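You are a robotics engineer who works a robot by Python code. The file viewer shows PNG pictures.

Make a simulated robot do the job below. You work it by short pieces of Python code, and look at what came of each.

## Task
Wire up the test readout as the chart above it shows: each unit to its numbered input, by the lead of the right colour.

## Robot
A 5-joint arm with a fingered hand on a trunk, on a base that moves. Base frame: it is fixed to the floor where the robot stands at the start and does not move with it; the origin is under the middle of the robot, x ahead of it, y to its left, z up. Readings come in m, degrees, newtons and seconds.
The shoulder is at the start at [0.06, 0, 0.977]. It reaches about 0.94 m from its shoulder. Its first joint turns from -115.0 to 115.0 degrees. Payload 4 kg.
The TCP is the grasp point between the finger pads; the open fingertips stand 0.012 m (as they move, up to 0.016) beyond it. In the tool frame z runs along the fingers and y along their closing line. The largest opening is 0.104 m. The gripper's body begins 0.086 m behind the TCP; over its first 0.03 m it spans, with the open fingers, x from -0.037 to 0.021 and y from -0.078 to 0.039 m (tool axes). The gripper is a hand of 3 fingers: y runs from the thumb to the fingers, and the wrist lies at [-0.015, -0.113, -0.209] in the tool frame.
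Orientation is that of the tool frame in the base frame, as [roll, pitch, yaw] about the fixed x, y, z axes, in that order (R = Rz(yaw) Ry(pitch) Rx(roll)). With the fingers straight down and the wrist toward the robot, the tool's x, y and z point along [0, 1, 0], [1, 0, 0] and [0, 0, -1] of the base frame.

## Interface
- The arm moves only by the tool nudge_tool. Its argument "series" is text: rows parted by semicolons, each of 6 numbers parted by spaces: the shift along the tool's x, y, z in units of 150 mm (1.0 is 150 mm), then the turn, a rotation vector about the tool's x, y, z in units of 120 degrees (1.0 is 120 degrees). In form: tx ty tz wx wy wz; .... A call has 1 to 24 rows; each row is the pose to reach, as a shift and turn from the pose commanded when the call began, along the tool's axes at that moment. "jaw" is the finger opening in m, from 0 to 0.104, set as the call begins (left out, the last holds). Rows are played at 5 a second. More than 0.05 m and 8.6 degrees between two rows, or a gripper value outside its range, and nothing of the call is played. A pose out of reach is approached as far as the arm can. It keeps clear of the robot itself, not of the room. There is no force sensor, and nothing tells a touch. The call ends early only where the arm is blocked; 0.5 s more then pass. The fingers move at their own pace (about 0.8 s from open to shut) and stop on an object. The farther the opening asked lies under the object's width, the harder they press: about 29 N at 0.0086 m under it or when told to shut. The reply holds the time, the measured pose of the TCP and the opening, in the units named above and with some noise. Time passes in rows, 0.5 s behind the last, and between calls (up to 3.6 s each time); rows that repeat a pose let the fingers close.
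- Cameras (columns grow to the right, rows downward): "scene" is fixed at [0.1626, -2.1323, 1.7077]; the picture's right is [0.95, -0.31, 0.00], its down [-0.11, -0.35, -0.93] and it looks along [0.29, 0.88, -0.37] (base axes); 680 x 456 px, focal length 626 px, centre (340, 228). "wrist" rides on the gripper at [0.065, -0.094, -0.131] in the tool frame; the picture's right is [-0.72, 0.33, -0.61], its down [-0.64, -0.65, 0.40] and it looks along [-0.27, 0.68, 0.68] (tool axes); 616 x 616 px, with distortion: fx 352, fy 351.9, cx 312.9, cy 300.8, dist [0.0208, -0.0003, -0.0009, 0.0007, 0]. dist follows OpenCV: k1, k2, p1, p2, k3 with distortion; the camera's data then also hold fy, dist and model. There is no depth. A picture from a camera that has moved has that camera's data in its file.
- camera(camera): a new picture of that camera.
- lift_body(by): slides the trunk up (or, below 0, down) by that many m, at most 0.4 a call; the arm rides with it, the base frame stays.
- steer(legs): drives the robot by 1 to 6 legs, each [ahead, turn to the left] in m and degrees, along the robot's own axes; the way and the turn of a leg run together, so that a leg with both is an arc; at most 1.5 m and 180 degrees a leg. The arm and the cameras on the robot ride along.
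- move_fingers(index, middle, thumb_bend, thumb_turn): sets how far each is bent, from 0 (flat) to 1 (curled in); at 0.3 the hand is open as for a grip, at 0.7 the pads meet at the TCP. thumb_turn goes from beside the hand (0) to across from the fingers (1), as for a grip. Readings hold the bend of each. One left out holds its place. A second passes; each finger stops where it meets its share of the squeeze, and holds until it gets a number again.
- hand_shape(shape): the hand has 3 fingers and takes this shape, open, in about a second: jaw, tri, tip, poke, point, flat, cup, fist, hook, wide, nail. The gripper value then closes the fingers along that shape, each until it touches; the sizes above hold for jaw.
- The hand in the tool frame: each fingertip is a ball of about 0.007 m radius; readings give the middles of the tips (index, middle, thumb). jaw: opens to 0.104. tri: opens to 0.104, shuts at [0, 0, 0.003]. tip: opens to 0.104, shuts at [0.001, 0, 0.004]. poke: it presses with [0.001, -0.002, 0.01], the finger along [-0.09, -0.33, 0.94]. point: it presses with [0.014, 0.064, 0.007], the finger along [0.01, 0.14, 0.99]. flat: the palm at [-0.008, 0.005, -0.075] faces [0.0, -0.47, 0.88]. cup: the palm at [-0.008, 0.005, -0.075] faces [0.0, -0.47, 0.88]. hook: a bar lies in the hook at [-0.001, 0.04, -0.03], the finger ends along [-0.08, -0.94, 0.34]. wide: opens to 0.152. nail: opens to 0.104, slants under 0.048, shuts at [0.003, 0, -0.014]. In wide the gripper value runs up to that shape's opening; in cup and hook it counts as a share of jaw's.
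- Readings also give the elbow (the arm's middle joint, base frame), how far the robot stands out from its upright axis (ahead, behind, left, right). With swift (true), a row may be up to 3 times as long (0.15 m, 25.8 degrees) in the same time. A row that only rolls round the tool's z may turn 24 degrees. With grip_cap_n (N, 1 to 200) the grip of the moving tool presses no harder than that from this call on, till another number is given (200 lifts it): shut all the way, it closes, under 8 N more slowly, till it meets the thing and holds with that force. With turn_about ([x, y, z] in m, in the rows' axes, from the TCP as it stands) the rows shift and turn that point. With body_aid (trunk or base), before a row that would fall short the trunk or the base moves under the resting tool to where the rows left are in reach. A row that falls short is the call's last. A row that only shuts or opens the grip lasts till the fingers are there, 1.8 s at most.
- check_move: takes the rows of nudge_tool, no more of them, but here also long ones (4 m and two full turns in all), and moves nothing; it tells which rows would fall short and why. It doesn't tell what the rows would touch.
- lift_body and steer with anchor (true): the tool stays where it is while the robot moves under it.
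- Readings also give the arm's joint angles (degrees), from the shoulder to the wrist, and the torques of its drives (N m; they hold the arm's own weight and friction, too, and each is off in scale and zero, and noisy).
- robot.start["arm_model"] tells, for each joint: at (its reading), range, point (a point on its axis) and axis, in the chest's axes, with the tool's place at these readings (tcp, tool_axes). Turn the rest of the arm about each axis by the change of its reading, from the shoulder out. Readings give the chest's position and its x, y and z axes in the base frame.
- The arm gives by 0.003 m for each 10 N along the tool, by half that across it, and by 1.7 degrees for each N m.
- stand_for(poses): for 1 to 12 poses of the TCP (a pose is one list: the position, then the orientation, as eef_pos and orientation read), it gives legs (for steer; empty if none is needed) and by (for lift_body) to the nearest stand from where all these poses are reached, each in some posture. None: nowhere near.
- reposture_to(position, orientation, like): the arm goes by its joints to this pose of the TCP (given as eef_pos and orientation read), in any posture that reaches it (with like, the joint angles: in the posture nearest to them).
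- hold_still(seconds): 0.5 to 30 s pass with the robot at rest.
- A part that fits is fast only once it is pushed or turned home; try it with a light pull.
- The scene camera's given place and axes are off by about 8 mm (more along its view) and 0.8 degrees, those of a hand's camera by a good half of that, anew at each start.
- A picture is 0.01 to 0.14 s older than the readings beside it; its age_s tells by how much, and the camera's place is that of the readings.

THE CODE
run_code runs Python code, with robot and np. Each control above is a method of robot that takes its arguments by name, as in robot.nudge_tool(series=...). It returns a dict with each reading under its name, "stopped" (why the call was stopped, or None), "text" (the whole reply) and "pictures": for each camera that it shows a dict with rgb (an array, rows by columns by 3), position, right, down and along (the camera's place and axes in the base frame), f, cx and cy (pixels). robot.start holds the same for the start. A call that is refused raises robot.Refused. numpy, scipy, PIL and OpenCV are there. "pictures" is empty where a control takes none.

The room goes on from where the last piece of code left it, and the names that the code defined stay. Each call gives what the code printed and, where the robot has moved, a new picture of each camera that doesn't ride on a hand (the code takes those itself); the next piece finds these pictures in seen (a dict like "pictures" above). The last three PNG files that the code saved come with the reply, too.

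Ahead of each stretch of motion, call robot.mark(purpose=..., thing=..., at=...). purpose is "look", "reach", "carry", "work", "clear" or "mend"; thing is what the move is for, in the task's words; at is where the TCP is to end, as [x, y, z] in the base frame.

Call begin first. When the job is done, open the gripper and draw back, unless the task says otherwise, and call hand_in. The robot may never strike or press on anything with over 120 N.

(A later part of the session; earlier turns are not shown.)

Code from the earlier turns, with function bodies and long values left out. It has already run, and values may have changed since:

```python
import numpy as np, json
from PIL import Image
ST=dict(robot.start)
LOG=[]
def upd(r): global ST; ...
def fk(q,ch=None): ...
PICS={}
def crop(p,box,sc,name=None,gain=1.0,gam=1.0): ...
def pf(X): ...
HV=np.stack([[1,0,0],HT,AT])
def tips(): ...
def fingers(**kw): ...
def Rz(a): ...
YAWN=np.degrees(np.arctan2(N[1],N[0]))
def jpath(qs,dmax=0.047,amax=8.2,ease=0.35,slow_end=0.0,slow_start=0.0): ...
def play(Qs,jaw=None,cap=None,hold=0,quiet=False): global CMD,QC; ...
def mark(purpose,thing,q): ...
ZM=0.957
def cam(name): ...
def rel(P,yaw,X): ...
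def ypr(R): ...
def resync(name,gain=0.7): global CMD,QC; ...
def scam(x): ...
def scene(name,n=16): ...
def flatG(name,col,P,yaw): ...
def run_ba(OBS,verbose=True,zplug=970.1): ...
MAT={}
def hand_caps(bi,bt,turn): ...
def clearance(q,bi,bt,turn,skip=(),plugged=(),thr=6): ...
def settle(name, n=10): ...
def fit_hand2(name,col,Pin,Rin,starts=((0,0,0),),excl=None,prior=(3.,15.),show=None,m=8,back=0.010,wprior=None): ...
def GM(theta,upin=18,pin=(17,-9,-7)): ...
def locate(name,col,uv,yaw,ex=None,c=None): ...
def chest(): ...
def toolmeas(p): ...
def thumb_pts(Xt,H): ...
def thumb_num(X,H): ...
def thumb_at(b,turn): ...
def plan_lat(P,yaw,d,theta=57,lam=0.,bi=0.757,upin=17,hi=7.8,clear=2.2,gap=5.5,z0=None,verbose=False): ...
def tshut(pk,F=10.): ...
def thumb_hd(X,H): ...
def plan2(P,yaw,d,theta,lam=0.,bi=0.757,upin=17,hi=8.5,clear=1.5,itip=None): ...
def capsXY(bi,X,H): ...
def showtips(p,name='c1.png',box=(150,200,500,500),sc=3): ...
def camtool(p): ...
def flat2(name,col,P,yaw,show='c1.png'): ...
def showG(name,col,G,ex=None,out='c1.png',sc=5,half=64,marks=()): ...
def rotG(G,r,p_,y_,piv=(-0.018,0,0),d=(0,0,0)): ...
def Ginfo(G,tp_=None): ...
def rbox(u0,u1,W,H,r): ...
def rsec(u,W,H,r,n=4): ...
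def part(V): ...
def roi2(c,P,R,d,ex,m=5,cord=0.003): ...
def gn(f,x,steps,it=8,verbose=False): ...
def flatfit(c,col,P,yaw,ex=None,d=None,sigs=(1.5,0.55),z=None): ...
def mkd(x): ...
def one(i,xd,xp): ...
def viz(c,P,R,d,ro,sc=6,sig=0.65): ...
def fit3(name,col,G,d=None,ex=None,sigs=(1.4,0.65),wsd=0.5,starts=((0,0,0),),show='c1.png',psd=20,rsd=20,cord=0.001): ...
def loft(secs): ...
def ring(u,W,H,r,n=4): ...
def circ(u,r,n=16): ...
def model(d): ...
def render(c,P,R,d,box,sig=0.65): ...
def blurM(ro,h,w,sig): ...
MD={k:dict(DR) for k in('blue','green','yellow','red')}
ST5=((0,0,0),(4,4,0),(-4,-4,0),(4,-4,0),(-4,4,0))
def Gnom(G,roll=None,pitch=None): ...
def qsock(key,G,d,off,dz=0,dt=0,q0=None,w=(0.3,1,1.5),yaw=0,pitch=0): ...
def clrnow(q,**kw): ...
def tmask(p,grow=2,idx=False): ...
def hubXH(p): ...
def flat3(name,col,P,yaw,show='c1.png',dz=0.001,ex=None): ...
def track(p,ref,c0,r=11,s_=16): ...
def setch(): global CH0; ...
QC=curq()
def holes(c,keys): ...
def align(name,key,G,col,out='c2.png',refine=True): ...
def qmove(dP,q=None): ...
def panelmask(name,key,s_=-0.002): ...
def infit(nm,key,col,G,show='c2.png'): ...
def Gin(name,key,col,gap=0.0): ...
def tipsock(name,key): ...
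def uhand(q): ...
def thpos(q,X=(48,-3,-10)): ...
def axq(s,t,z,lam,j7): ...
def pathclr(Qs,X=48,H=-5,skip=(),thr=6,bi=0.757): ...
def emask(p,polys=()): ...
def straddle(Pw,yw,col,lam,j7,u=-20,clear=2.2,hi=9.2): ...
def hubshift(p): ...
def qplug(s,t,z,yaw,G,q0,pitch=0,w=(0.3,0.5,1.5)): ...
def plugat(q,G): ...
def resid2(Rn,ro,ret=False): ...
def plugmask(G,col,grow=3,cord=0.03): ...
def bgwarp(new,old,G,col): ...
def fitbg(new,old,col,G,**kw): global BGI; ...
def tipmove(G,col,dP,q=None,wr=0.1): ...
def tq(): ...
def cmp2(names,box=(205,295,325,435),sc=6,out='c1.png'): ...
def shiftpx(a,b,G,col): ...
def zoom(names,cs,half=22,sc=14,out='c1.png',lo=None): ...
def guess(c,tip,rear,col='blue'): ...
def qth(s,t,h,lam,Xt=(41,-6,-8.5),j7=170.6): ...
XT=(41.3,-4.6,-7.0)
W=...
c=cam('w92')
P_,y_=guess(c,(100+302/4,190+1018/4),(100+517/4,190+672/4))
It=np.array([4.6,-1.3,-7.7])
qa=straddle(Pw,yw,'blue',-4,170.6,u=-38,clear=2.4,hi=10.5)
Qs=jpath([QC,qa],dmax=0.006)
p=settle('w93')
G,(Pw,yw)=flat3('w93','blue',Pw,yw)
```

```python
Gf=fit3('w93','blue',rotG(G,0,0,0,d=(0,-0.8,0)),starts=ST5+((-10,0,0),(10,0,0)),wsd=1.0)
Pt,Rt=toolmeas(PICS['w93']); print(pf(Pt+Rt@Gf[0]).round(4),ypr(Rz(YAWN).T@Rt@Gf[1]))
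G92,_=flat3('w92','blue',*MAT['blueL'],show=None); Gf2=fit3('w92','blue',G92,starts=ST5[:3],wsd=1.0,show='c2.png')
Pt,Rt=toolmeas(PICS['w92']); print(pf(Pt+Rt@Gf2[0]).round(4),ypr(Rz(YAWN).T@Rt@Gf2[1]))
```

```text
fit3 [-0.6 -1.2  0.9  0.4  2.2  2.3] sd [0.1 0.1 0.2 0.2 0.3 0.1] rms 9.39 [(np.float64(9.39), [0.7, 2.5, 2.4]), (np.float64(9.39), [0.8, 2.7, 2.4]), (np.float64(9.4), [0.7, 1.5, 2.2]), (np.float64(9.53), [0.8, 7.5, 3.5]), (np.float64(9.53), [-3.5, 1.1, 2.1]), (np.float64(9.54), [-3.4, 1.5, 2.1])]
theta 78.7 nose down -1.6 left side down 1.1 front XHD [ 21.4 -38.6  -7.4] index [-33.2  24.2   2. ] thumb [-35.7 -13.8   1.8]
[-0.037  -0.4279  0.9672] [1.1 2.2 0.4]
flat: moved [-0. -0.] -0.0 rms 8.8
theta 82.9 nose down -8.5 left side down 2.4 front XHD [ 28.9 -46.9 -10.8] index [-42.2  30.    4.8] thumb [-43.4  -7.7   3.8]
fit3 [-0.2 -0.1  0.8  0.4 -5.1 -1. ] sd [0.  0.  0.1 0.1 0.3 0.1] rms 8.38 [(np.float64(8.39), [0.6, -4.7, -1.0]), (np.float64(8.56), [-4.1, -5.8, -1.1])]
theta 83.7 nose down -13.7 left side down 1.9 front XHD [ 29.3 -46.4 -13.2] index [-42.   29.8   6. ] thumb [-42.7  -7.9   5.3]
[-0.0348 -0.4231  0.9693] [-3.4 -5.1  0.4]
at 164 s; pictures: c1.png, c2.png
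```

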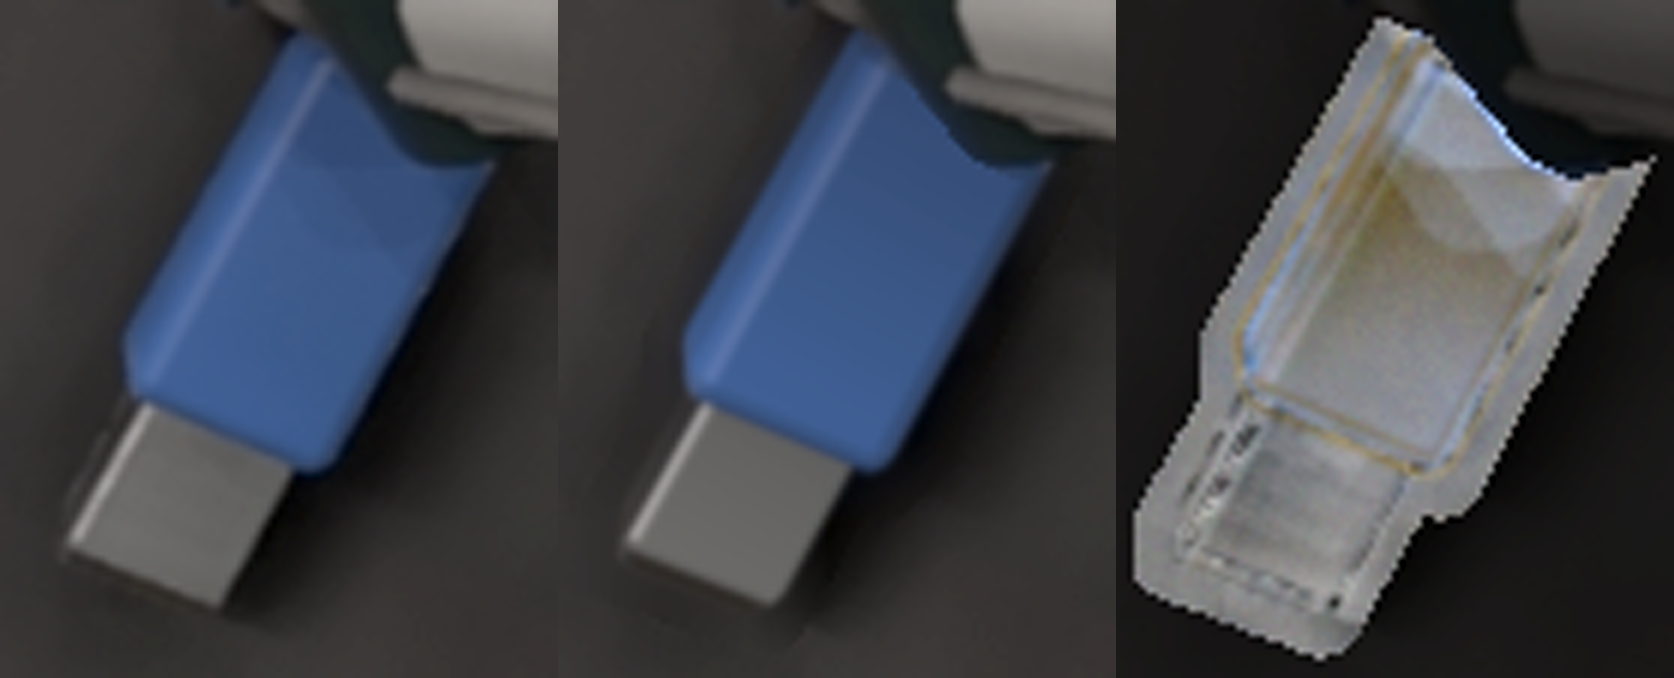

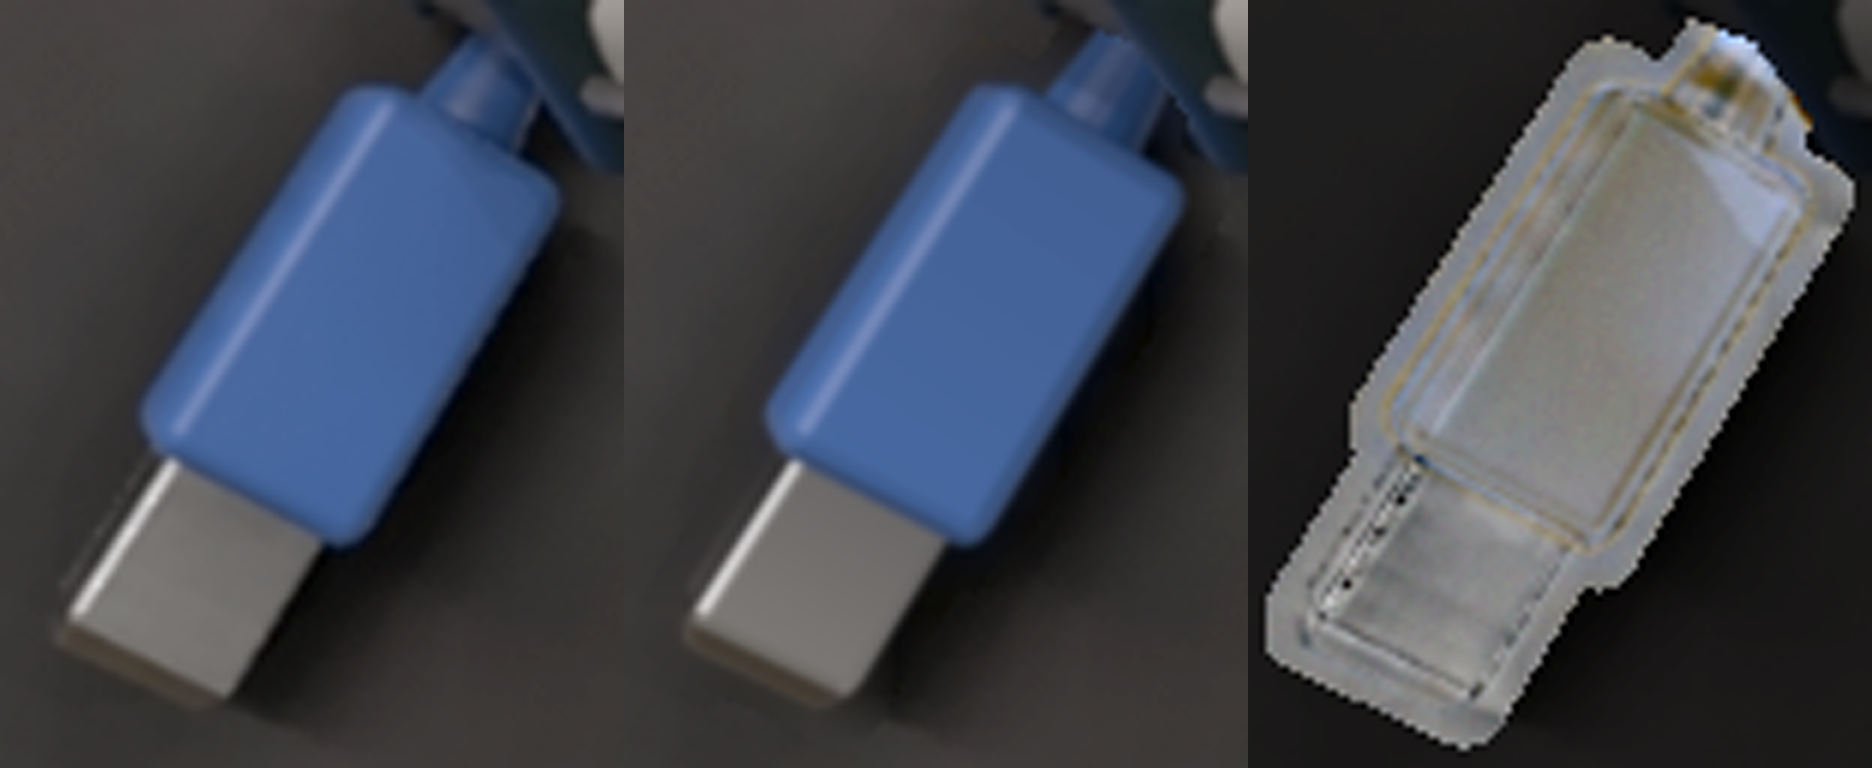

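```python
def flat4(name,col,P,yaw,show='c1.png',dz=0.0012,ex=None,starts=((0,0,0),(0,1.2,0),(0,-1.2,0))):
    p=PICS[name]; Pt,Rt=toolmeas(p); ex=tmask(p,2) if ex is None else ex; c=cam(name); d=MD[col]; z=ZM+d['H']/2+dz
    P1,y1,_=flatfit(c,col,P,yaw,ex,d=d,sigs=(1.6,),z=z); ro=roi2(c,P1,Rz(y1),d,ex,m=6); res=[]
    po=lambda x:(np.array([x[0]/1000,x[1]/1000,z]),Rz(x[2]))
    for s_ in starts:
        P2=P1+Rz(y1)@[s_[0]/1000,s_[1]/1000,0]; x,cost,sd=gn(lambda x:resid2(render(c,*po(x),d,ro['box'],0.7),ro),[P2[0]*1000,P2[1]*1000,y1+s_[2]],[.2,.2,.6],it=10); res.append((cost,x))
    cost,x=min(res,key=lambda a:a[0]); Pw,yw=po(x)[0],x[2]
    G=(Rt.T@(Pw-Pt),Rt.T@Rz(yw)); print('flat',pf(Pw)[:2].round(4),'yaw %.1f'%(yw-YAWN),'moved',rel(P,yaw,Pw)[:2],round(yw-yaw,1),'rms %.1f'%np.sqrt(cost/ro['I'].size)); Ginfo(G,np.array(p['st']['fingertips']))
    if show: Image.fromarray(viz(c,Pw,Rz(yw),d,ro,sc=5)).save(show)
    return G,(Pw,yw)
Pt,Rt=toolmeas(PICS['w93']); Pw=Pt+Rt@Gf[0]; yw=YAWN+1.1; MAT['blueL']=(Pw.copy(),yw); resync('w93')
qa=straddle(Pw,yw,'blue',-3,170.6,u=-33,clear=2.2,hi=10.5); qg=straddle(Pw,yw,'blue',0,170.6,u=-20,clear=1.6,hi=10.2)
Qs=jpath([QC,qa,qg],dmax=0.006); print(pathclr(Qs,41,-5,bi=0.765,thr=4))
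robot.mark(purpose='mend',thing='blue lead, fallen plug',at=[round(float(v),4) for v in fk(qg)[0]])
r=play(Qs); print(tq())
p=settle('w94'); G,(Pw,yw)=flat4('w94','blue',Pw,yw); print(hubXH(p)); crop(p,(100,190,400,460),4,'c2.png',gam=0.7)
```

```text
[(-0.7, 'idx1', 'blueL', 2), (-0.4, 'mid3', 'greenR.nose', 1), (0.1, 'th1', 'mat', 0), (0.4, 'mid2', 'greenR.nose', 1), (1.1, 'th1', 'blueL.boot', 0), (1.5, 'th1', 'blueL', 4), (3.2, 'idx1', 'mat', 4), (3.3, 'idx1', 'blueL.boot', 2), (3.4, 'idx2', 'mat', 4), (3.7, 'idx2', 'blueL', 4), (3.8, 'mid3', 'greenR', 0)]
t 165.8 rows 5 stopped None | err mm [-0.9 -0.6  0.6] deg [-0.01  0.25  0.17] | q [ 20.   57.6  73.2  49.5 170.3] gap 0.0221
[  1.42 -23.78  -6.72  -0.37  -0.2 ]
flat [-0.0373 -0.4282] yaw 0.5 moved [-0.3 -0.3] -0.6 rms 11.5
theta 79.2 nose down -0.2 left side down 0.0 front XHD [ 16.3 -24.4  -4.5] index [-20.4  16.3   3.6] thumb [-22.6 -21.6   4. ]
[41.8 -5.2]
at 166 s; pictures: scene, c1.png, c2.png
```

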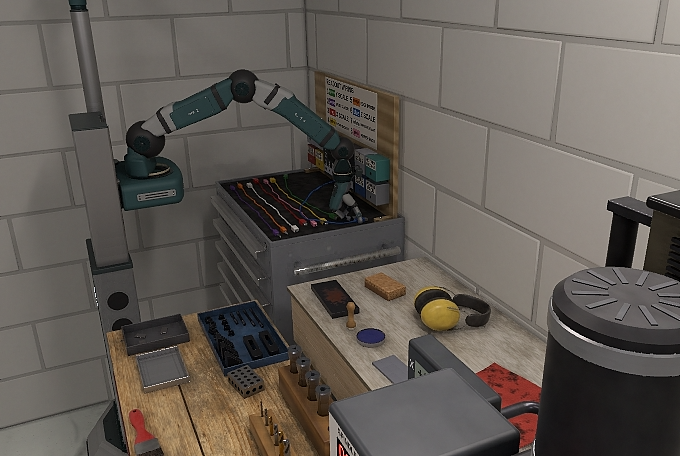

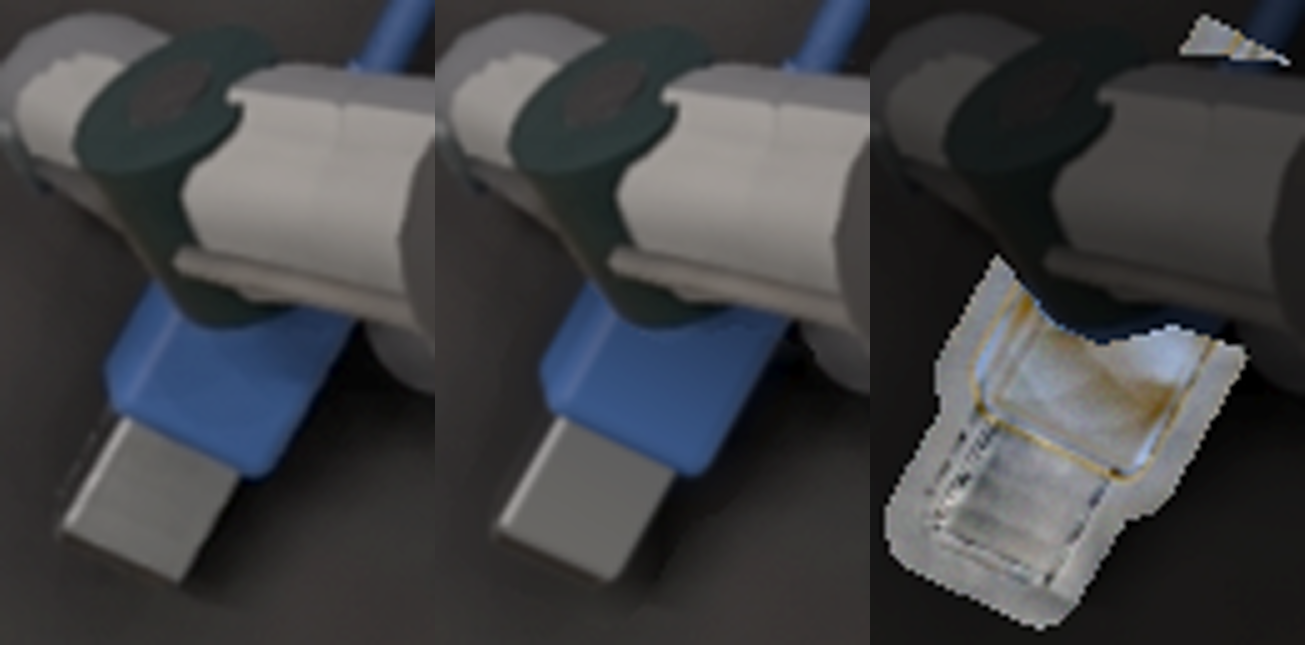

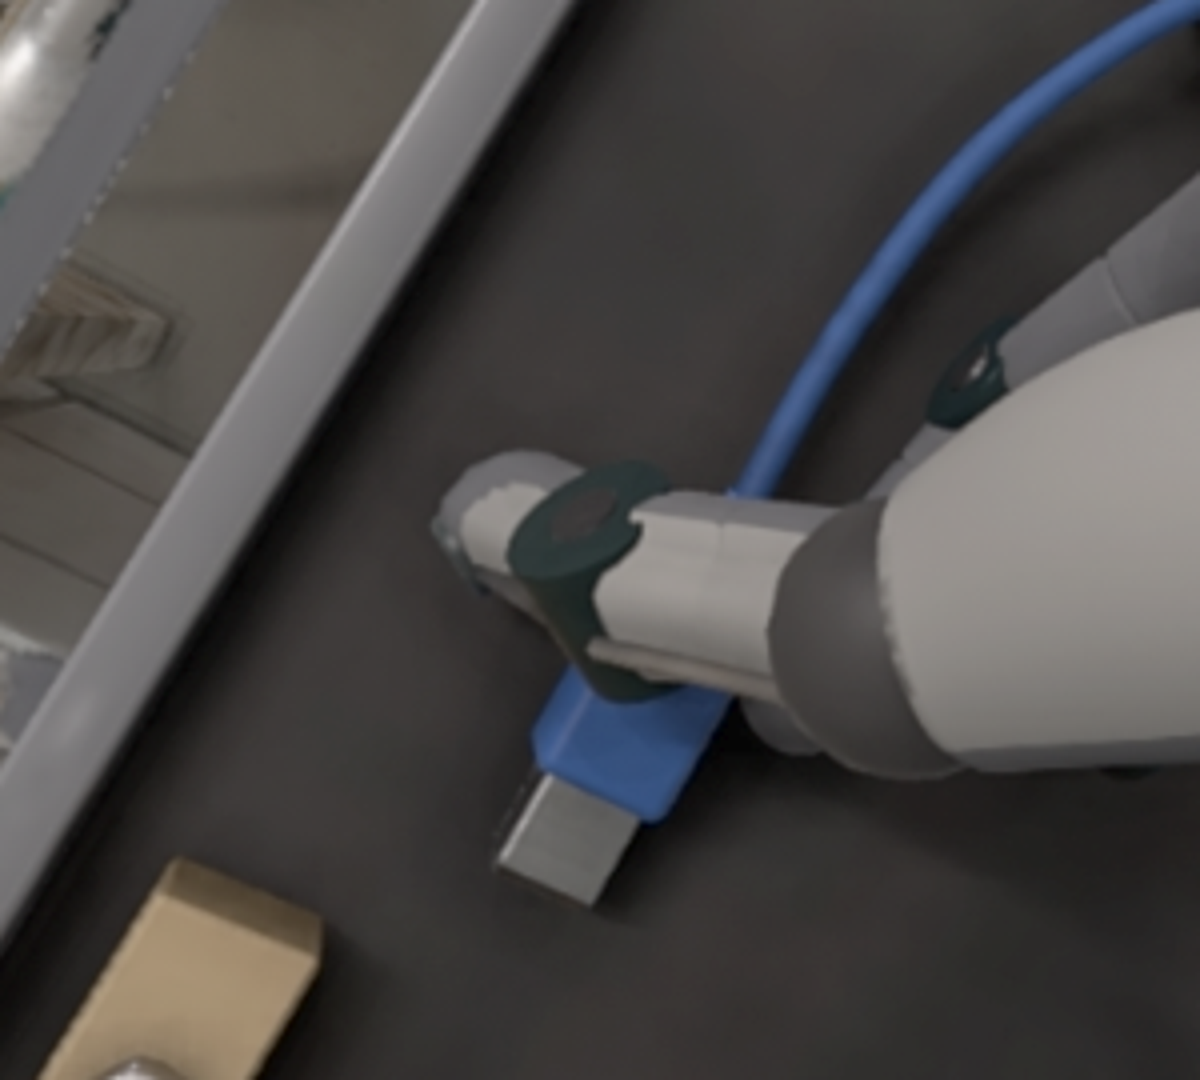

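```python
def fstate(): return ST['bend'],(tips()[[0,2]]@HV.T*1000).round(1).tolist()
r=fingers(thumb_turn=0.79); r=upd(robot.hold_still(seconds=0.8)); print(fstate())
p=settle('w95'); print(hubXH(p)); G1=fit3('w95','blue',rotG(G,0,0,-4,d=(0,1.5,0)),starts=ST5[:3])
```

```text
bend [0.76, 1.0, 0.62, 0.79] stopped None gap 0.0141 
 tips tool [[4.1, -5.9, -5.6], [-10.1, -7.4, -57.3], [33.3, -8.9, -1.1]] 
 XHD [[4.1, -1.3, -8.0], [-10.1, 28.6, -50.2], [33.3, -6.4, -6.2]]
([0.76, 1.0, 0.72, 0.82], [[4.6, -0.3, -7.0], [34.4, -1.6, -6.5]])
settled after 5
[34.4 -5.9]
fit3 [-1.8 -0.6 -0.2  1.   0.3 -5.7] sd [0.1 0.1 0.2 0.3 0.4 0.2] rms 11.86 [(np.float64(11.93), [0.5, -4.8, -7.0]), (np.float64(12.58), [-3.2, -4.7, -5.8])]
theta 88.9 nose down 0.1 left side down -1.0 front XHD [ 18.7 -22.8  -4.3] index [-22.2  14.6   2.4] thumb [-21.4 -15.3   2.5]
at 168 s; pictures: scene, c1.png
```

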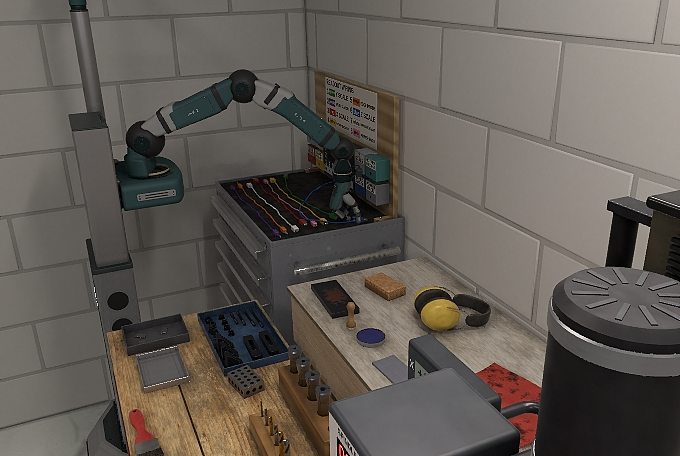

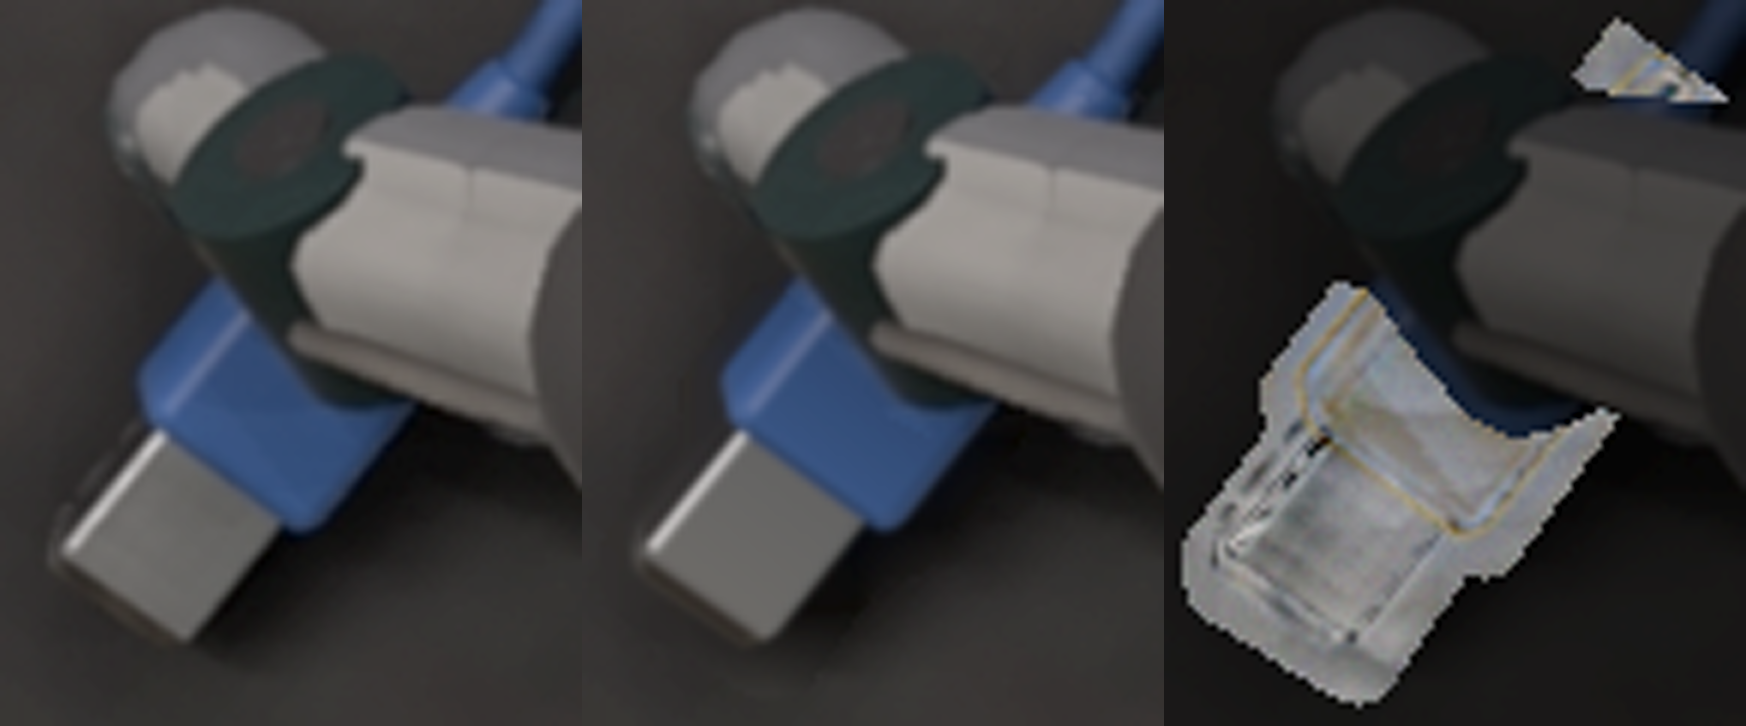

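```python
G2=Gnom(G1,roll=0.5,pitch=-0.5)
qz,e=qsock('Z',G2,MD['blue'],0.014,q0=np.array([12,40,80,53,170.])); print(qz.round(1),e)
qa,e=qplug(-0.038,-0.426,0.985,-8.5,G2,QC); print(qa.round(1),e)
qb,e=qplug(-0.042,-0.375,1.07,-4,G2,qa); print(qb.round(1),e)
Qs=jpath([QC,qa,qb,qz],dmax=0.025,slow_start=0.005,slow_end=0.008); print(len(Qs),pathclr(Qs,34,-4,skip=('blueL',),thr=8,bi=0.765))
mark('carry','blue lead to Z SCALE',qz); r=play(Qs); print(fstate())
p=settle('w96'); print(hubXH(p),shiftpx('w95','w96',G1,'blue')); holes(cam('w96'),['Z','ROT']); G3=fitbg('w96','w89','blue',G1,starts=ST5); e=align('w96','Z',G3,'blue')
```

```text
[ 10.3  41.4  77.7  61.4 170.8] [-0.4  0.   0.1]
[ 19.6  55.8  73.4  51.4 170.1] [-0.4  0.   0. ]
[ 15.4  44.4  79.5  56.7 169.7] [-0.4  0.   0. ]
10 [(0.7, 'th1', 'mat', 0), (5.6, 'mid3', 'greenR.nose', 0), (6.4, 'idx1', 'mat', 0), (6.4, 'mid2', 'greenR.nose', 0), (6.7, 'idx2', 'mat', 0)]
t 170.1 rows 10 stopped None | err mm [ 0.2 -0.1  0.9] deg [ 0.01 -0.01 -0.07] | q [ 10.3  41.3  77.6  61.6 170.8] gap 0.0161
([0.76, 1.0, 0.74, 0.81], [[4.5, -2.2, -7.7], [35.9, -0.4, -5.3]])
settled after 2
[35.  -4.5] [[-0.9, -11.5], [-3.6, -5.6]]
Z [205.7 428.1] [1.62 0.07] [ 0.9 -1.1 12.9  8.5]
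ROT [ 24.2 311.3] [ 1.6 -0.2] [ 0.1 -1.1 12.7  8.5]
bg shift [-0.31  0.8   0.96] rms 5.5
fit3 [ 1.5 -4.  -0.3  4.5 10.   2.5] sd [0.1 0.3 0.3 2.  0.7 0.7] rms 13.35 [(np.float64(13.59), [-1.9, 10.1, 1.7]), (np.float64(13.73), [7.2, 10.1, 5.3]), (np.float64(13.94), [-1.2, 9.5, 4.3]), (np.float64(13.99), [-9.5, -1.9, 0.8])]
theta 86.3 nose down 10.0 left side down -5.5 front XHD [ 21.9 -24.   -0.8] index [-21.5  19.    1.4] thumb [-24.9 -12.4   1.4]
tip - socket (s,t,z) mm [-13.4  -2.3  -5.6] plug ypr [ 2.7 10.5  5.7]
at 170 s; pictures: scene, c1.png, c2.png
```

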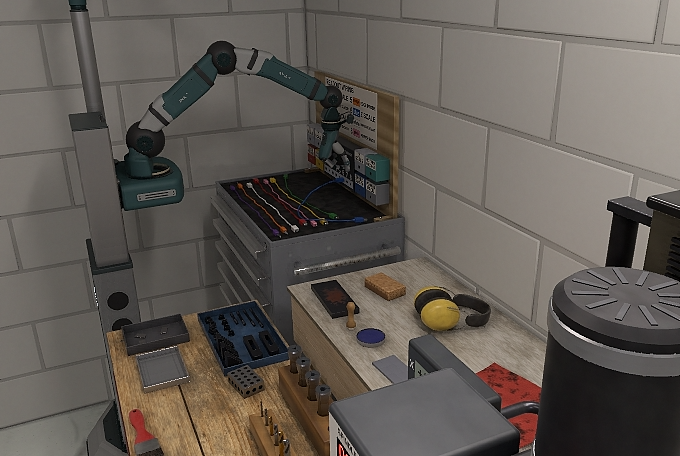

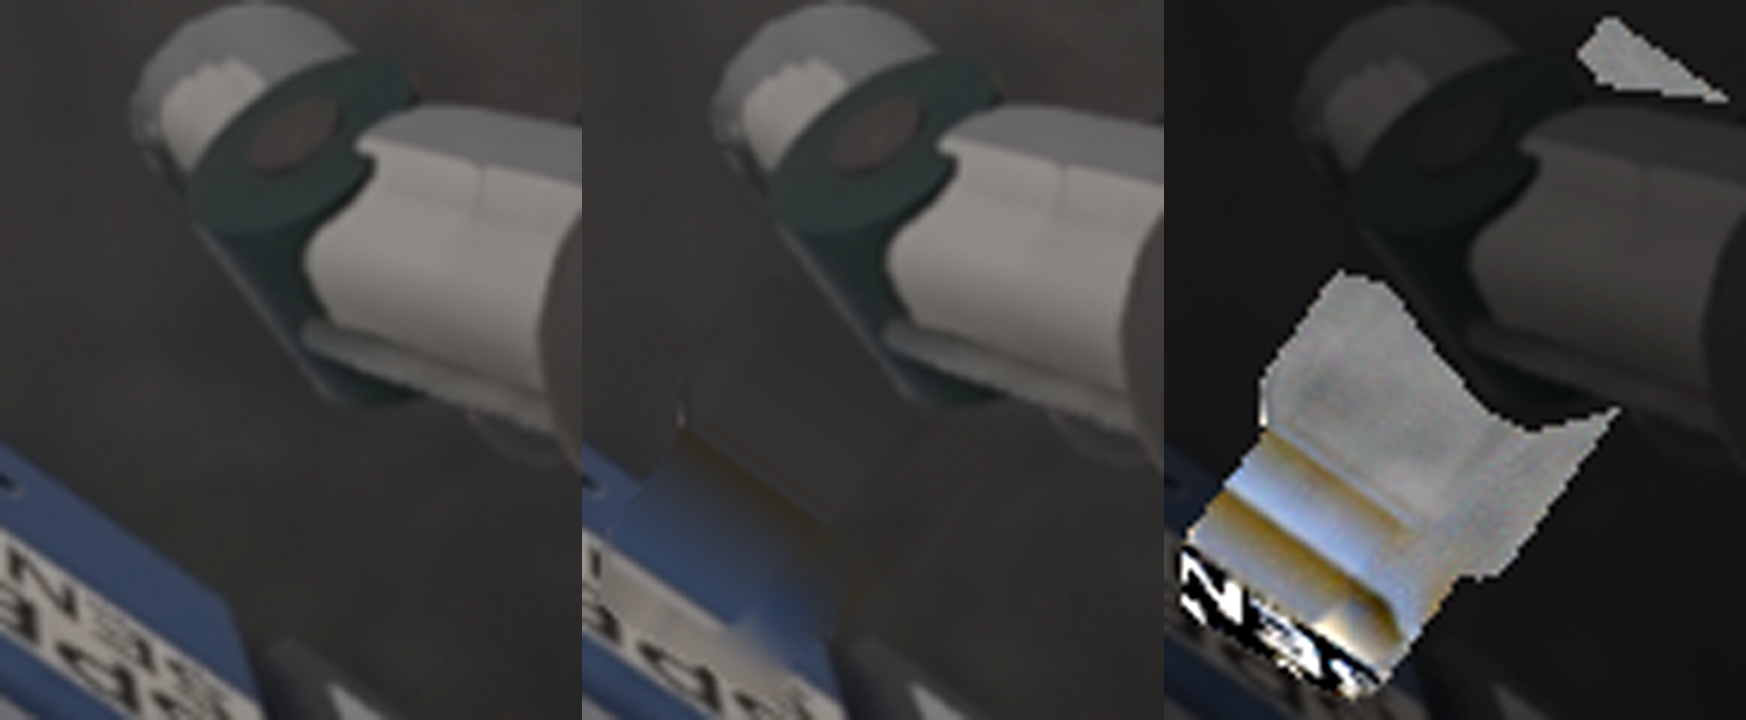

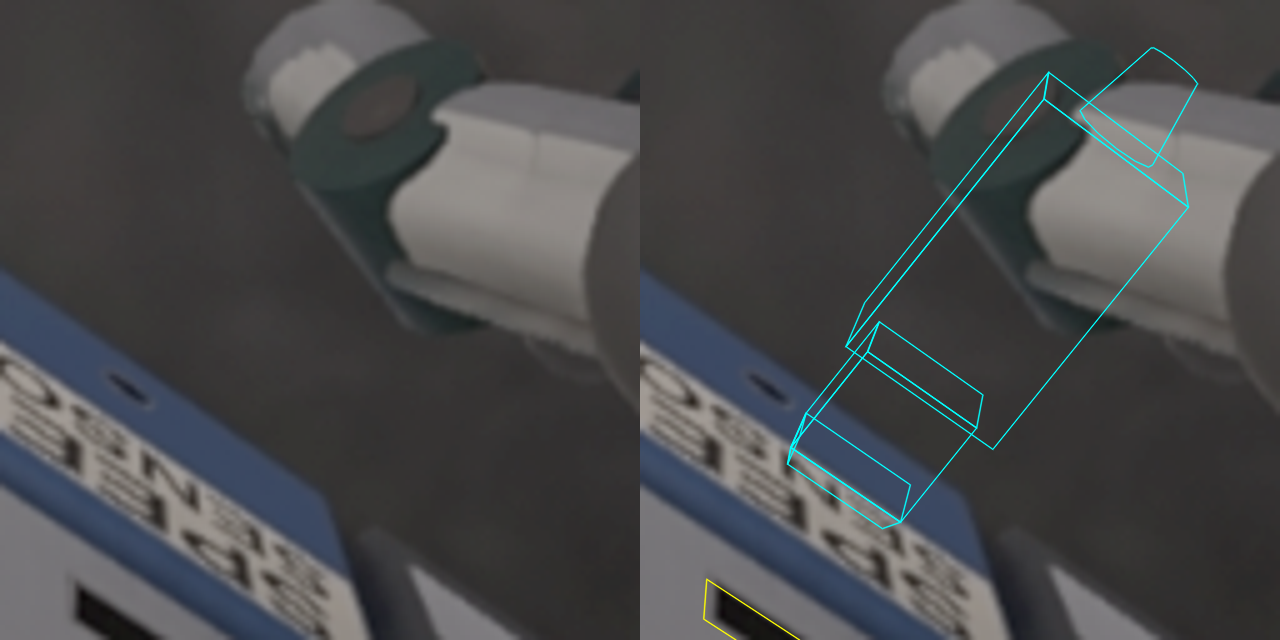

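```python
p=PICS['w96']; crop(p,(0,0,616,616),2,'c2.png',gam=0.7)
G,(Pw,yw)=flat4('w96','blue',*MAT['blueL'])
```

```text
flat [-0.0398 -0.4284] yaw -6.5 moved [-2.8 -0.4] -7.6 rms 11.8
theta 95.4 nose down -0.5 left side down 0.0 front XHD [127.2 -13.5 138.6] index [-21.5 120.9 146.6] thumb [-20.3  89.5 144.2]
at 170 s; pictures: c2.png, c1.png
```

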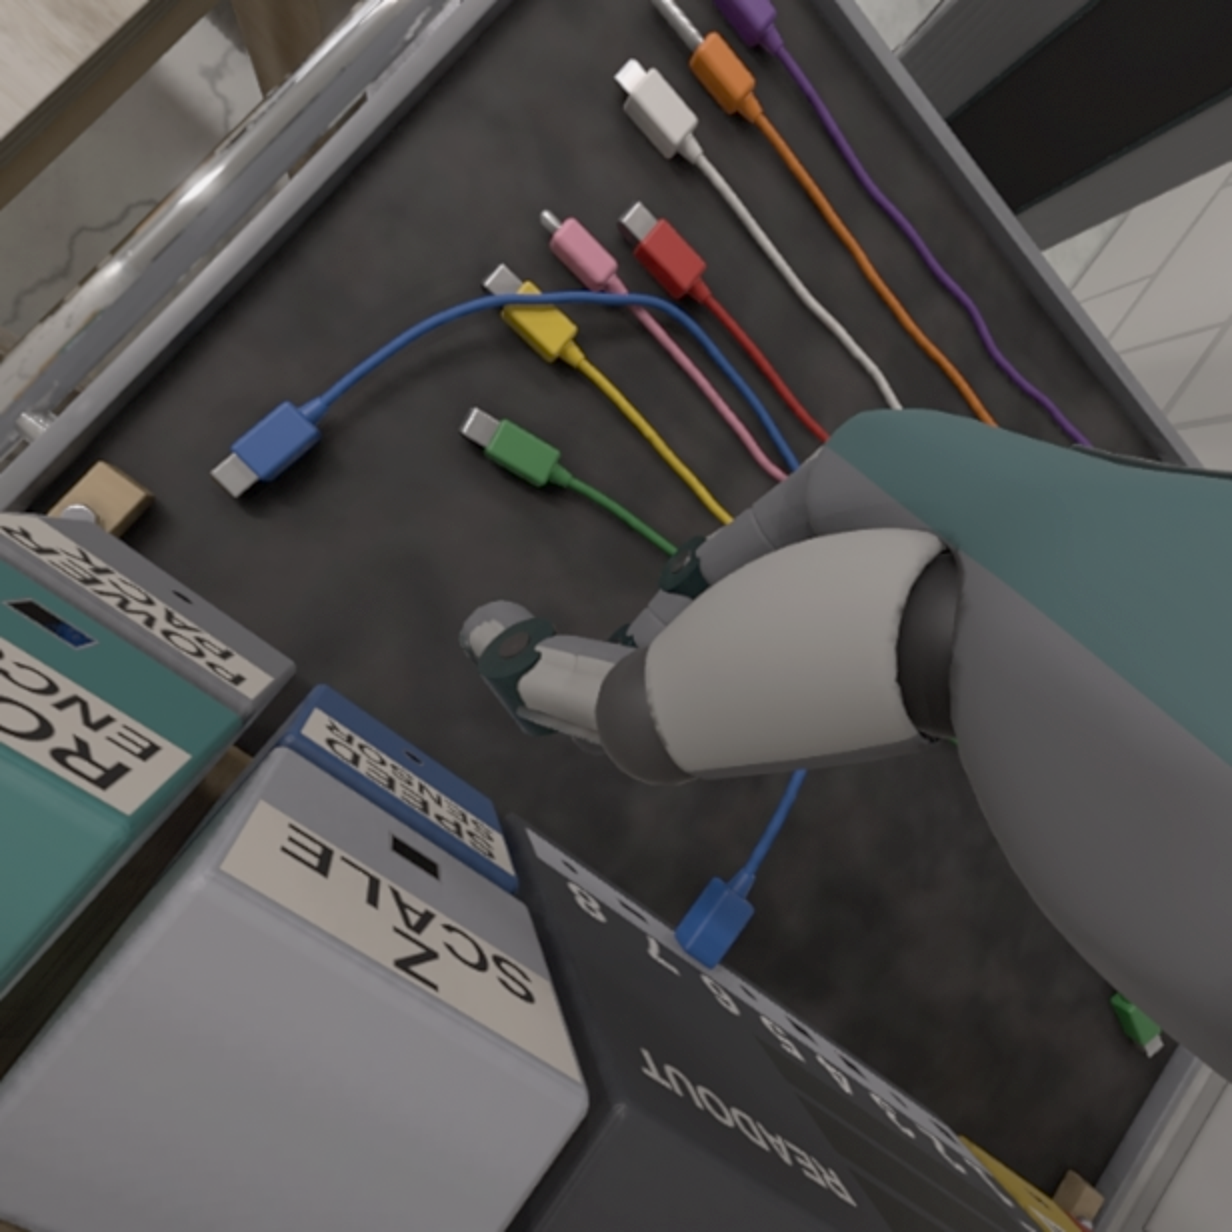

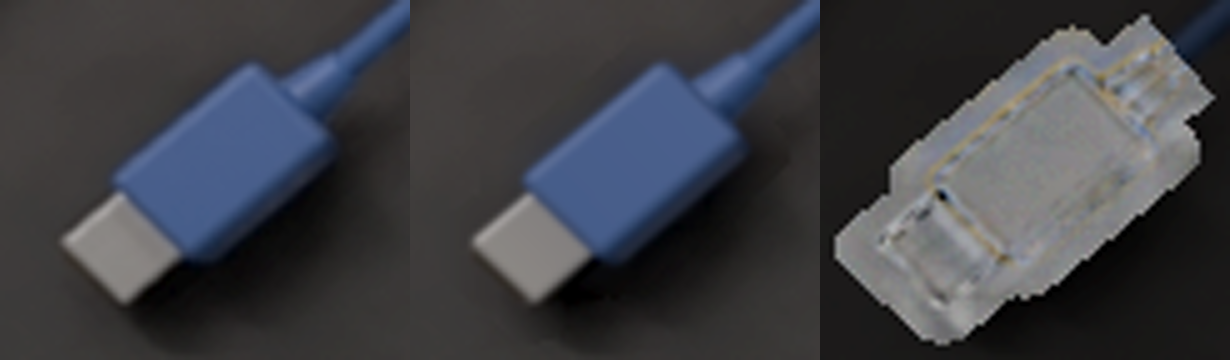

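```python
import linecache,re
MAT['blueL']=(Pw.copy(),yw)
ks=sorted([k for k in linecache.cache if re.fullmatch(r'code\d+',k)],key=lambda k:int(k[4:]))
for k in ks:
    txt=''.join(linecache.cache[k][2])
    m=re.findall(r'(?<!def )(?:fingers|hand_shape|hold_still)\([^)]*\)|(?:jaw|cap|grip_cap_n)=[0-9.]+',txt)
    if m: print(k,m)
print()
for l in LOG:
    if 'bend' in l: print(l['time_s'],l.get('shape'),l['bend'],(np.array(l['fingertips'])[[0,2]]@HV.T*1000).round(1).tolist())
```

```text
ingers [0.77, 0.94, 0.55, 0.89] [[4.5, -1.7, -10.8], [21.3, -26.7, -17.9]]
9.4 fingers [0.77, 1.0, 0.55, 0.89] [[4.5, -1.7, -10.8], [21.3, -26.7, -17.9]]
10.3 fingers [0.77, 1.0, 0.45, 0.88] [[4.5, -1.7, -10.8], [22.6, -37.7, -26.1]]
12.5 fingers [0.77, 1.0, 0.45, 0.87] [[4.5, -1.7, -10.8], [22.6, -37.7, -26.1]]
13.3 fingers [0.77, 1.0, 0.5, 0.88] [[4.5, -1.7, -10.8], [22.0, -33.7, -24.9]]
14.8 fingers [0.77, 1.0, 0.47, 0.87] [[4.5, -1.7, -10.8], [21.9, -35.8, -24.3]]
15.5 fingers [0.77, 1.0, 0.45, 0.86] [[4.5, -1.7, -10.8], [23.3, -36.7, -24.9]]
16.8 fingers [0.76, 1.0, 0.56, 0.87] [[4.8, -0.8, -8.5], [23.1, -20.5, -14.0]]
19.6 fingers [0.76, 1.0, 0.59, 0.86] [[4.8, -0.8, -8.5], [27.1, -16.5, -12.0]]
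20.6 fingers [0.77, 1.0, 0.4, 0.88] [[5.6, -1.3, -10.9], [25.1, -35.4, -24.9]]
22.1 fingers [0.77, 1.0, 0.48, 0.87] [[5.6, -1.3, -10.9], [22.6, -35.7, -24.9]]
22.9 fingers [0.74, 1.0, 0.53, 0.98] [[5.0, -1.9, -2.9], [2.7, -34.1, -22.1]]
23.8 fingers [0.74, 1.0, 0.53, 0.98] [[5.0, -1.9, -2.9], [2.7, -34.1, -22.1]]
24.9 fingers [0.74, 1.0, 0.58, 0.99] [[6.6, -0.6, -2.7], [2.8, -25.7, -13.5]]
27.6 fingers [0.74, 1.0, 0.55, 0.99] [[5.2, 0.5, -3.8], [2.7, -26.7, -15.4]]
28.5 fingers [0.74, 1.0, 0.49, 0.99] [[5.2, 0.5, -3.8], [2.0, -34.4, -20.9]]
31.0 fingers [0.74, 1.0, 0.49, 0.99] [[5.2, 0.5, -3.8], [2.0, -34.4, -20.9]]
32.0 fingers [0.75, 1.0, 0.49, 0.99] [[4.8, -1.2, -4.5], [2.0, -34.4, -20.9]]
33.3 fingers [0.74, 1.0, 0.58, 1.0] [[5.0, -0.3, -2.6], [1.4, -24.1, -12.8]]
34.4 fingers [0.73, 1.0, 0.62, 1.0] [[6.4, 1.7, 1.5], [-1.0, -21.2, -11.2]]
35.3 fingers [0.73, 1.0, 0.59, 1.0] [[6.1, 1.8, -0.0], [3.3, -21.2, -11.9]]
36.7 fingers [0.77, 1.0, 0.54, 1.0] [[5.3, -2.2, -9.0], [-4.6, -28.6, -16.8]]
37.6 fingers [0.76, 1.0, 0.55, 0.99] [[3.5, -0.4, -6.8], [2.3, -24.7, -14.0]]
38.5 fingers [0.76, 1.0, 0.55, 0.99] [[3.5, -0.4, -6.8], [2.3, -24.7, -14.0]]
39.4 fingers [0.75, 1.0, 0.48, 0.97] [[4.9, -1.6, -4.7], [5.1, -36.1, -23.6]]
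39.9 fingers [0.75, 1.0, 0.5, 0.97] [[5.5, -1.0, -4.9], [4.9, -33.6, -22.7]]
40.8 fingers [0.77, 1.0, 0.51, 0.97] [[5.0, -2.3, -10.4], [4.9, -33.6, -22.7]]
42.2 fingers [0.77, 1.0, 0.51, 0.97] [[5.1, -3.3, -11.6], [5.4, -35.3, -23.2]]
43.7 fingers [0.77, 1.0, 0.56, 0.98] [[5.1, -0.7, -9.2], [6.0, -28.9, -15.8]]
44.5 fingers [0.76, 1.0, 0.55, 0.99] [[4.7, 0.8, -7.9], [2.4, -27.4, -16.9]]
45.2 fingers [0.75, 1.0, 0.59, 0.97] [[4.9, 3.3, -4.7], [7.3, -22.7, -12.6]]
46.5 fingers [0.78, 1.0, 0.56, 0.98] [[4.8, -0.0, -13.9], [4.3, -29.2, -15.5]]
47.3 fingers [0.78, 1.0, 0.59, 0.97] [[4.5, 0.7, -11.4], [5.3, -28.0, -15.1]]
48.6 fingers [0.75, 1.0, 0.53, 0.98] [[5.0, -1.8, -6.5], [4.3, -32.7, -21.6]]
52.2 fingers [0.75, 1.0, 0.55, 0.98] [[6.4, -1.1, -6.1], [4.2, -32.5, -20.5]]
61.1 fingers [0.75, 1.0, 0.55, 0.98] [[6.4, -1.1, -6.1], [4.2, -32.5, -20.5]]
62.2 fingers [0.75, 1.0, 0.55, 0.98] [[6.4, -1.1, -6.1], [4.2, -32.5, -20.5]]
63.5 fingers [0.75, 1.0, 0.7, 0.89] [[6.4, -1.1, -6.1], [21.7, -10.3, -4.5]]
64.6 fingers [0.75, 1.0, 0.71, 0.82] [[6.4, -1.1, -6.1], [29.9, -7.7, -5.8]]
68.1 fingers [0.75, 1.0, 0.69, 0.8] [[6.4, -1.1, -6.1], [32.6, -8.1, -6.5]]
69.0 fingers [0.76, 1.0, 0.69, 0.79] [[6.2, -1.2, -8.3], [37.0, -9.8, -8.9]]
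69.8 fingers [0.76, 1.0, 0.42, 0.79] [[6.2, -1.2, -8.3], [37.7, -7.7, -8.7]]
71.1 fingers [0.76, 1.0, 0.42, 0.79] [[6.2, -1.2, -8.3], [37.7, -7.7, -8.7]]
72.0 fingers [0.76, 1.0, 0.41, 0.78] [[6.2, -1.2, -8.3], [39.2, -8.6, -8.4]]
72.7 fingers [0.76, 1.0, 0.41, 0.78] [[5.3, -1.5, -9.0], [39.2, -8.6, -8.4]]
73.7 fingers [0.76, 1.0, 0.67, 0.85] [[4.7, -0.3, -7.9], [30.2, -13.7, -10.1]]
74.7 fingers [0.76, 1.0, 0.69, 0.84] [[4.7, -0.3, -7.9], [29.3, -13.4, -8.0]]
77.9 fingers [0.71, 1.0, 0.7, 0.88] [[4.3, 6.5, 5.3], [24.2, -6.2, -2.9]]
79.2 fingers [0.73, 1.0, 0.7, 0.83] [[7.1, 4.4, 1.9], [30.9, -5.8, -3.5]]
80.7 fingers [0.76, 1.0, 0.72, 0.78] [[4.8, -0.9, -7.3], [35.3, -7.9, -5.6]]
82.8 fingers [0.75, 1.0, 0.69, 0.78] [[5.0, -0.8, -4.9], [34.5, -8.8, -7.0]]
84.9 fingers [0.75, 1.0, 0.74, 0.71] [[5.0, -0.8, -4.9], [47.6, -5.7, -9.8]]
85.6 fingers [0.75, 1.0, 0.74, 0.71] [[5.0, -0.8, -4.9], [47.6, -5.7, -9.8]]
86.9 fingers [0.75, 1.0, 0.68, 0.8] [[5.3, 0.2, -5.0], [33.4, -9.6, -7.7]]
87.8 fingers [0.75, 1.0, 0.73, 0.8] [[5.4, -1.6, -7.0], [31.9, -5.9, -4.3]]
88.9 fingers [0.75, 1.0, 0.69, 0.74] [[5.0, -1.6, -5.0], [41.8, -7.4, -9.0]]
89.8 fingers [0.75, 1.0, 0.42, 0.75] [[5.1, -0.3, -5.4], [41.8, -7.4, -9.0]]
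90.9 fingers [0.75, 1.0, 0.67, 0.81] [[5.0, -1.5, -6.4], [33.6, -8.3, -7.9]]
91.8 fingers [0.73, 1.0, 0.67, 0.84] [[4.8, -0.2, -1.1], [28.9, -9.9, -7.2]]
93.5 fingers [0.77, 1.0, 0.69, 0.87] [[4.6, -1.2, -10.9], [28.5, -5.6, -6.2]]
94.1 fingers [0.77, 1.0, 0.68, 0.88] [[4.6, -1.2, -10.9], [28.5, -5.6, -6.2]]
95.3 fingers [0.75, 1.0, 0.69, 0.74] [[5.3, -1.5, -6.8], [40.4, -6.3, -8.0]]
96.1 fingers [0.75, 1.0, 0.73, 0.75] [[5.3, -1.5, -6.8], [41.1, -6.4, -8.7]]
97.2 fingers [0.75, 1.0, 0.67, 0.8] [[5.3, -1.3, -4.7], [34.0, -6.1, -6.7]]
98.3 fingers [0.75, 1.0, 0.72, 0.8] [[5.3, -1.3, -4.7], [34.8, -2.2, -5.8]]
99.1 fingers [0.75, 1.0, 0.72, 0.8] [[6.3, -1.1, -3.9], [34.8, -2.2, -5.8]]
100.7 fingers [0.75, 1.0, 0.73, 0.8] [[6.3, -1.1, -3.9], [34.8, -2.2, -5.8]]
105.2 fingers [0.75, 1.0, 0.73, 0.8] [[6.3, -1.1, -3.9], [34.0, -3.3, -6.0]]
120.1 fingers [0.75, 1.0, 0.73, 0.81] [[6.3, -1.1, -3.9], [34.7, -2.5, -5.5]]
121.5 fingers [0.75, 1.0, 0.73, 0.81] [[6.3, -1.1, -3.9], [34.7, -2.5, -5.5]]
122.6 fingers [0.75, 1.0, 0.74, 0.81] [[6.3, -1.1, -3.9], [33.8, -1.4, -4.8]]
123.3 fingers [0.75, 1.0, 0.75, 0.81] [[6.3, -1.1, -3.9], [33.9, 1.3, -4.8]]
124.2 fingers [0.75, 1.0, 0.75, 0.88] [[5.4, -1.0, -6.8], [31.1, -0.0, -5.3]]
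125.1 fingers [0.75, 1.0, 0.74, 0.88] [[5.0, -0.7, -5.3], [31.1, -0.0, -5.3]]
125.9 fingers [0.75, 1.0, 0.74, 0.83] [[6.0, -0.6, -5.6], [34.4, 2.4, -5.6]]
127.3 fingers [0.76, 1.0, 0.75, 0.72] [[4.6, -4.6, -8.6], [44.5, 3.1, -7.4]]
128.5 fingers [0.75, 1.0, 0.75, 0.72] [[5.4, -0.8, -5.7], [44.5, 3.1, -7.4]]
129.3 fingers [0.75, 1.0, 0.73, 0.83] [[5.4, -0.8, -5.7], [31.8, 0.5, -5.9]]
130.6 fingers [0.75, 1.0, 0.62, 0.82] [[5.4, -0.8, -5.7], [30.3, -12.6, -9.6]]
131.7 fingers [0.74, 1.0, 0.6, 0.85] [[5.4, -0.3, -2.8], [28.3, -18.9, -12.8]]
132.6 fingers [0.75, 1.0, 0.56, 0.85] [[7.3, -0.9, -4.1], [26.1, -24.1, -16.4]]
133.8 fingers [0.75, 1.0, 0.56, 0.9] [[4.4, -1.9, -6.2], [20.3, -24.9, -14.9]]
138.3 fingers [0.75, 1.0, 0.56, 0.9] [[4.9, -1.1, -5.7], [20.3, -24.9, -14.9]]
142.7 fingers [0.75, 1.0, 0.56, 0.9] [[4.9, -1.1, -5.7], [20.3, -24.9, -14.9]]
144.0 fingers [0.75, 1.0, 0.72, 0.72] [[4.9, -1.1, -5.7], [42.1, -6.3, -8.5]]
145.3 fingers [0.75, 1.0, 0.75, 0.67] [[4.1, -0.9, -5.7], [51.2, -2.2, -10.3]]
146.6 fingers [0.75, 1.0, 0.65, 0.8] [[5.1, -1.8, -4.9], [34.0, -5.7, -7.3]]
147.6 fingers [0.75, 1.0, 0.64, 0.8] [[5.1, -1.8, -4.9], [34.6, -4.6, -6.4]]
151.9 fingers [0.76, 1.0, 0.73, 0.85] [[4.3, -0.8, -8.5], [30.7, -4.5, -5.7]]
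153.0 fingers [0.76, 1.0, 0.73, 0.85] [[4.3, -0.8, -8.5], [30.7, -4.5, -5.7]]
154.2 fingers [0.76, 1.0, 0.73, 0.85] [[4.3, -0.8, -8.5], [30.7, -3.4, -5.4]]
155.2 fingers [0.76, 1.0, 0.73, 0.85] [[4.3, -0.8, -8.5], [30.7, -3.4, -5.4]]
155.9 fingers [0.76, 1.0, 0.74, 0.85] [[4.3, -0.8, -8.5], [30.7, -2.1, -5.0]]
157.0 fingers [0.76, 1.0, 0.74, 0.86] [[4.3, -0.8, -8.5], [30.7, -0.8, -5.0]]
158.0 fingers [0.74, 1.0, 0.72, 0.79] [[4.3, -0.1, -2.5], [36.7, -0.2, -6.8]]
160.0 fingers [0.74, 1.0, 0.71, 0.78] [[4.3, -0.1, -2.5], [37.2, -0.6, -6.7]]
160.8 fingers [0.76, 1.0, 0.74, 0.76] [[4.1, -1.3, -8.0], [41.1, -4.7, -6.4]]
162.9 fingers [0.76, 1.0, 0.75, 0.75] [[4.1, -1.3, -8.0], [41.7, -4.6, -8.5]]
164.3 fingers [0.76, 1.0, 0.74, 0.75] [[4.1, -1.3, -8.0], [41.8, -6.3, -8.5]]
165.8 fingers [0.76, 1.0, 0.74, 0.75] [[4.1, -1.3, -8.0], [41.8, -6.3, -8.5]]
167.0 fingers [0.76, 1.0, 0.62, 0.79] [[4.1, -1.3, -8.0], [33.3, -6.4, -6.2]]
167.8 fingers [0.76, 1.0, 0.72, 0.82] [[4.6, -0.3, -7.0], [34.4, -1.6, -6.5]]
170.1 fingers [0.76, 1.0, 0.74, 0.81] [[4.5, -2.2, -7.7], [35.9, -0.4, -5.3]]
at 170 s; pictures: none, as the robot has not moved
```

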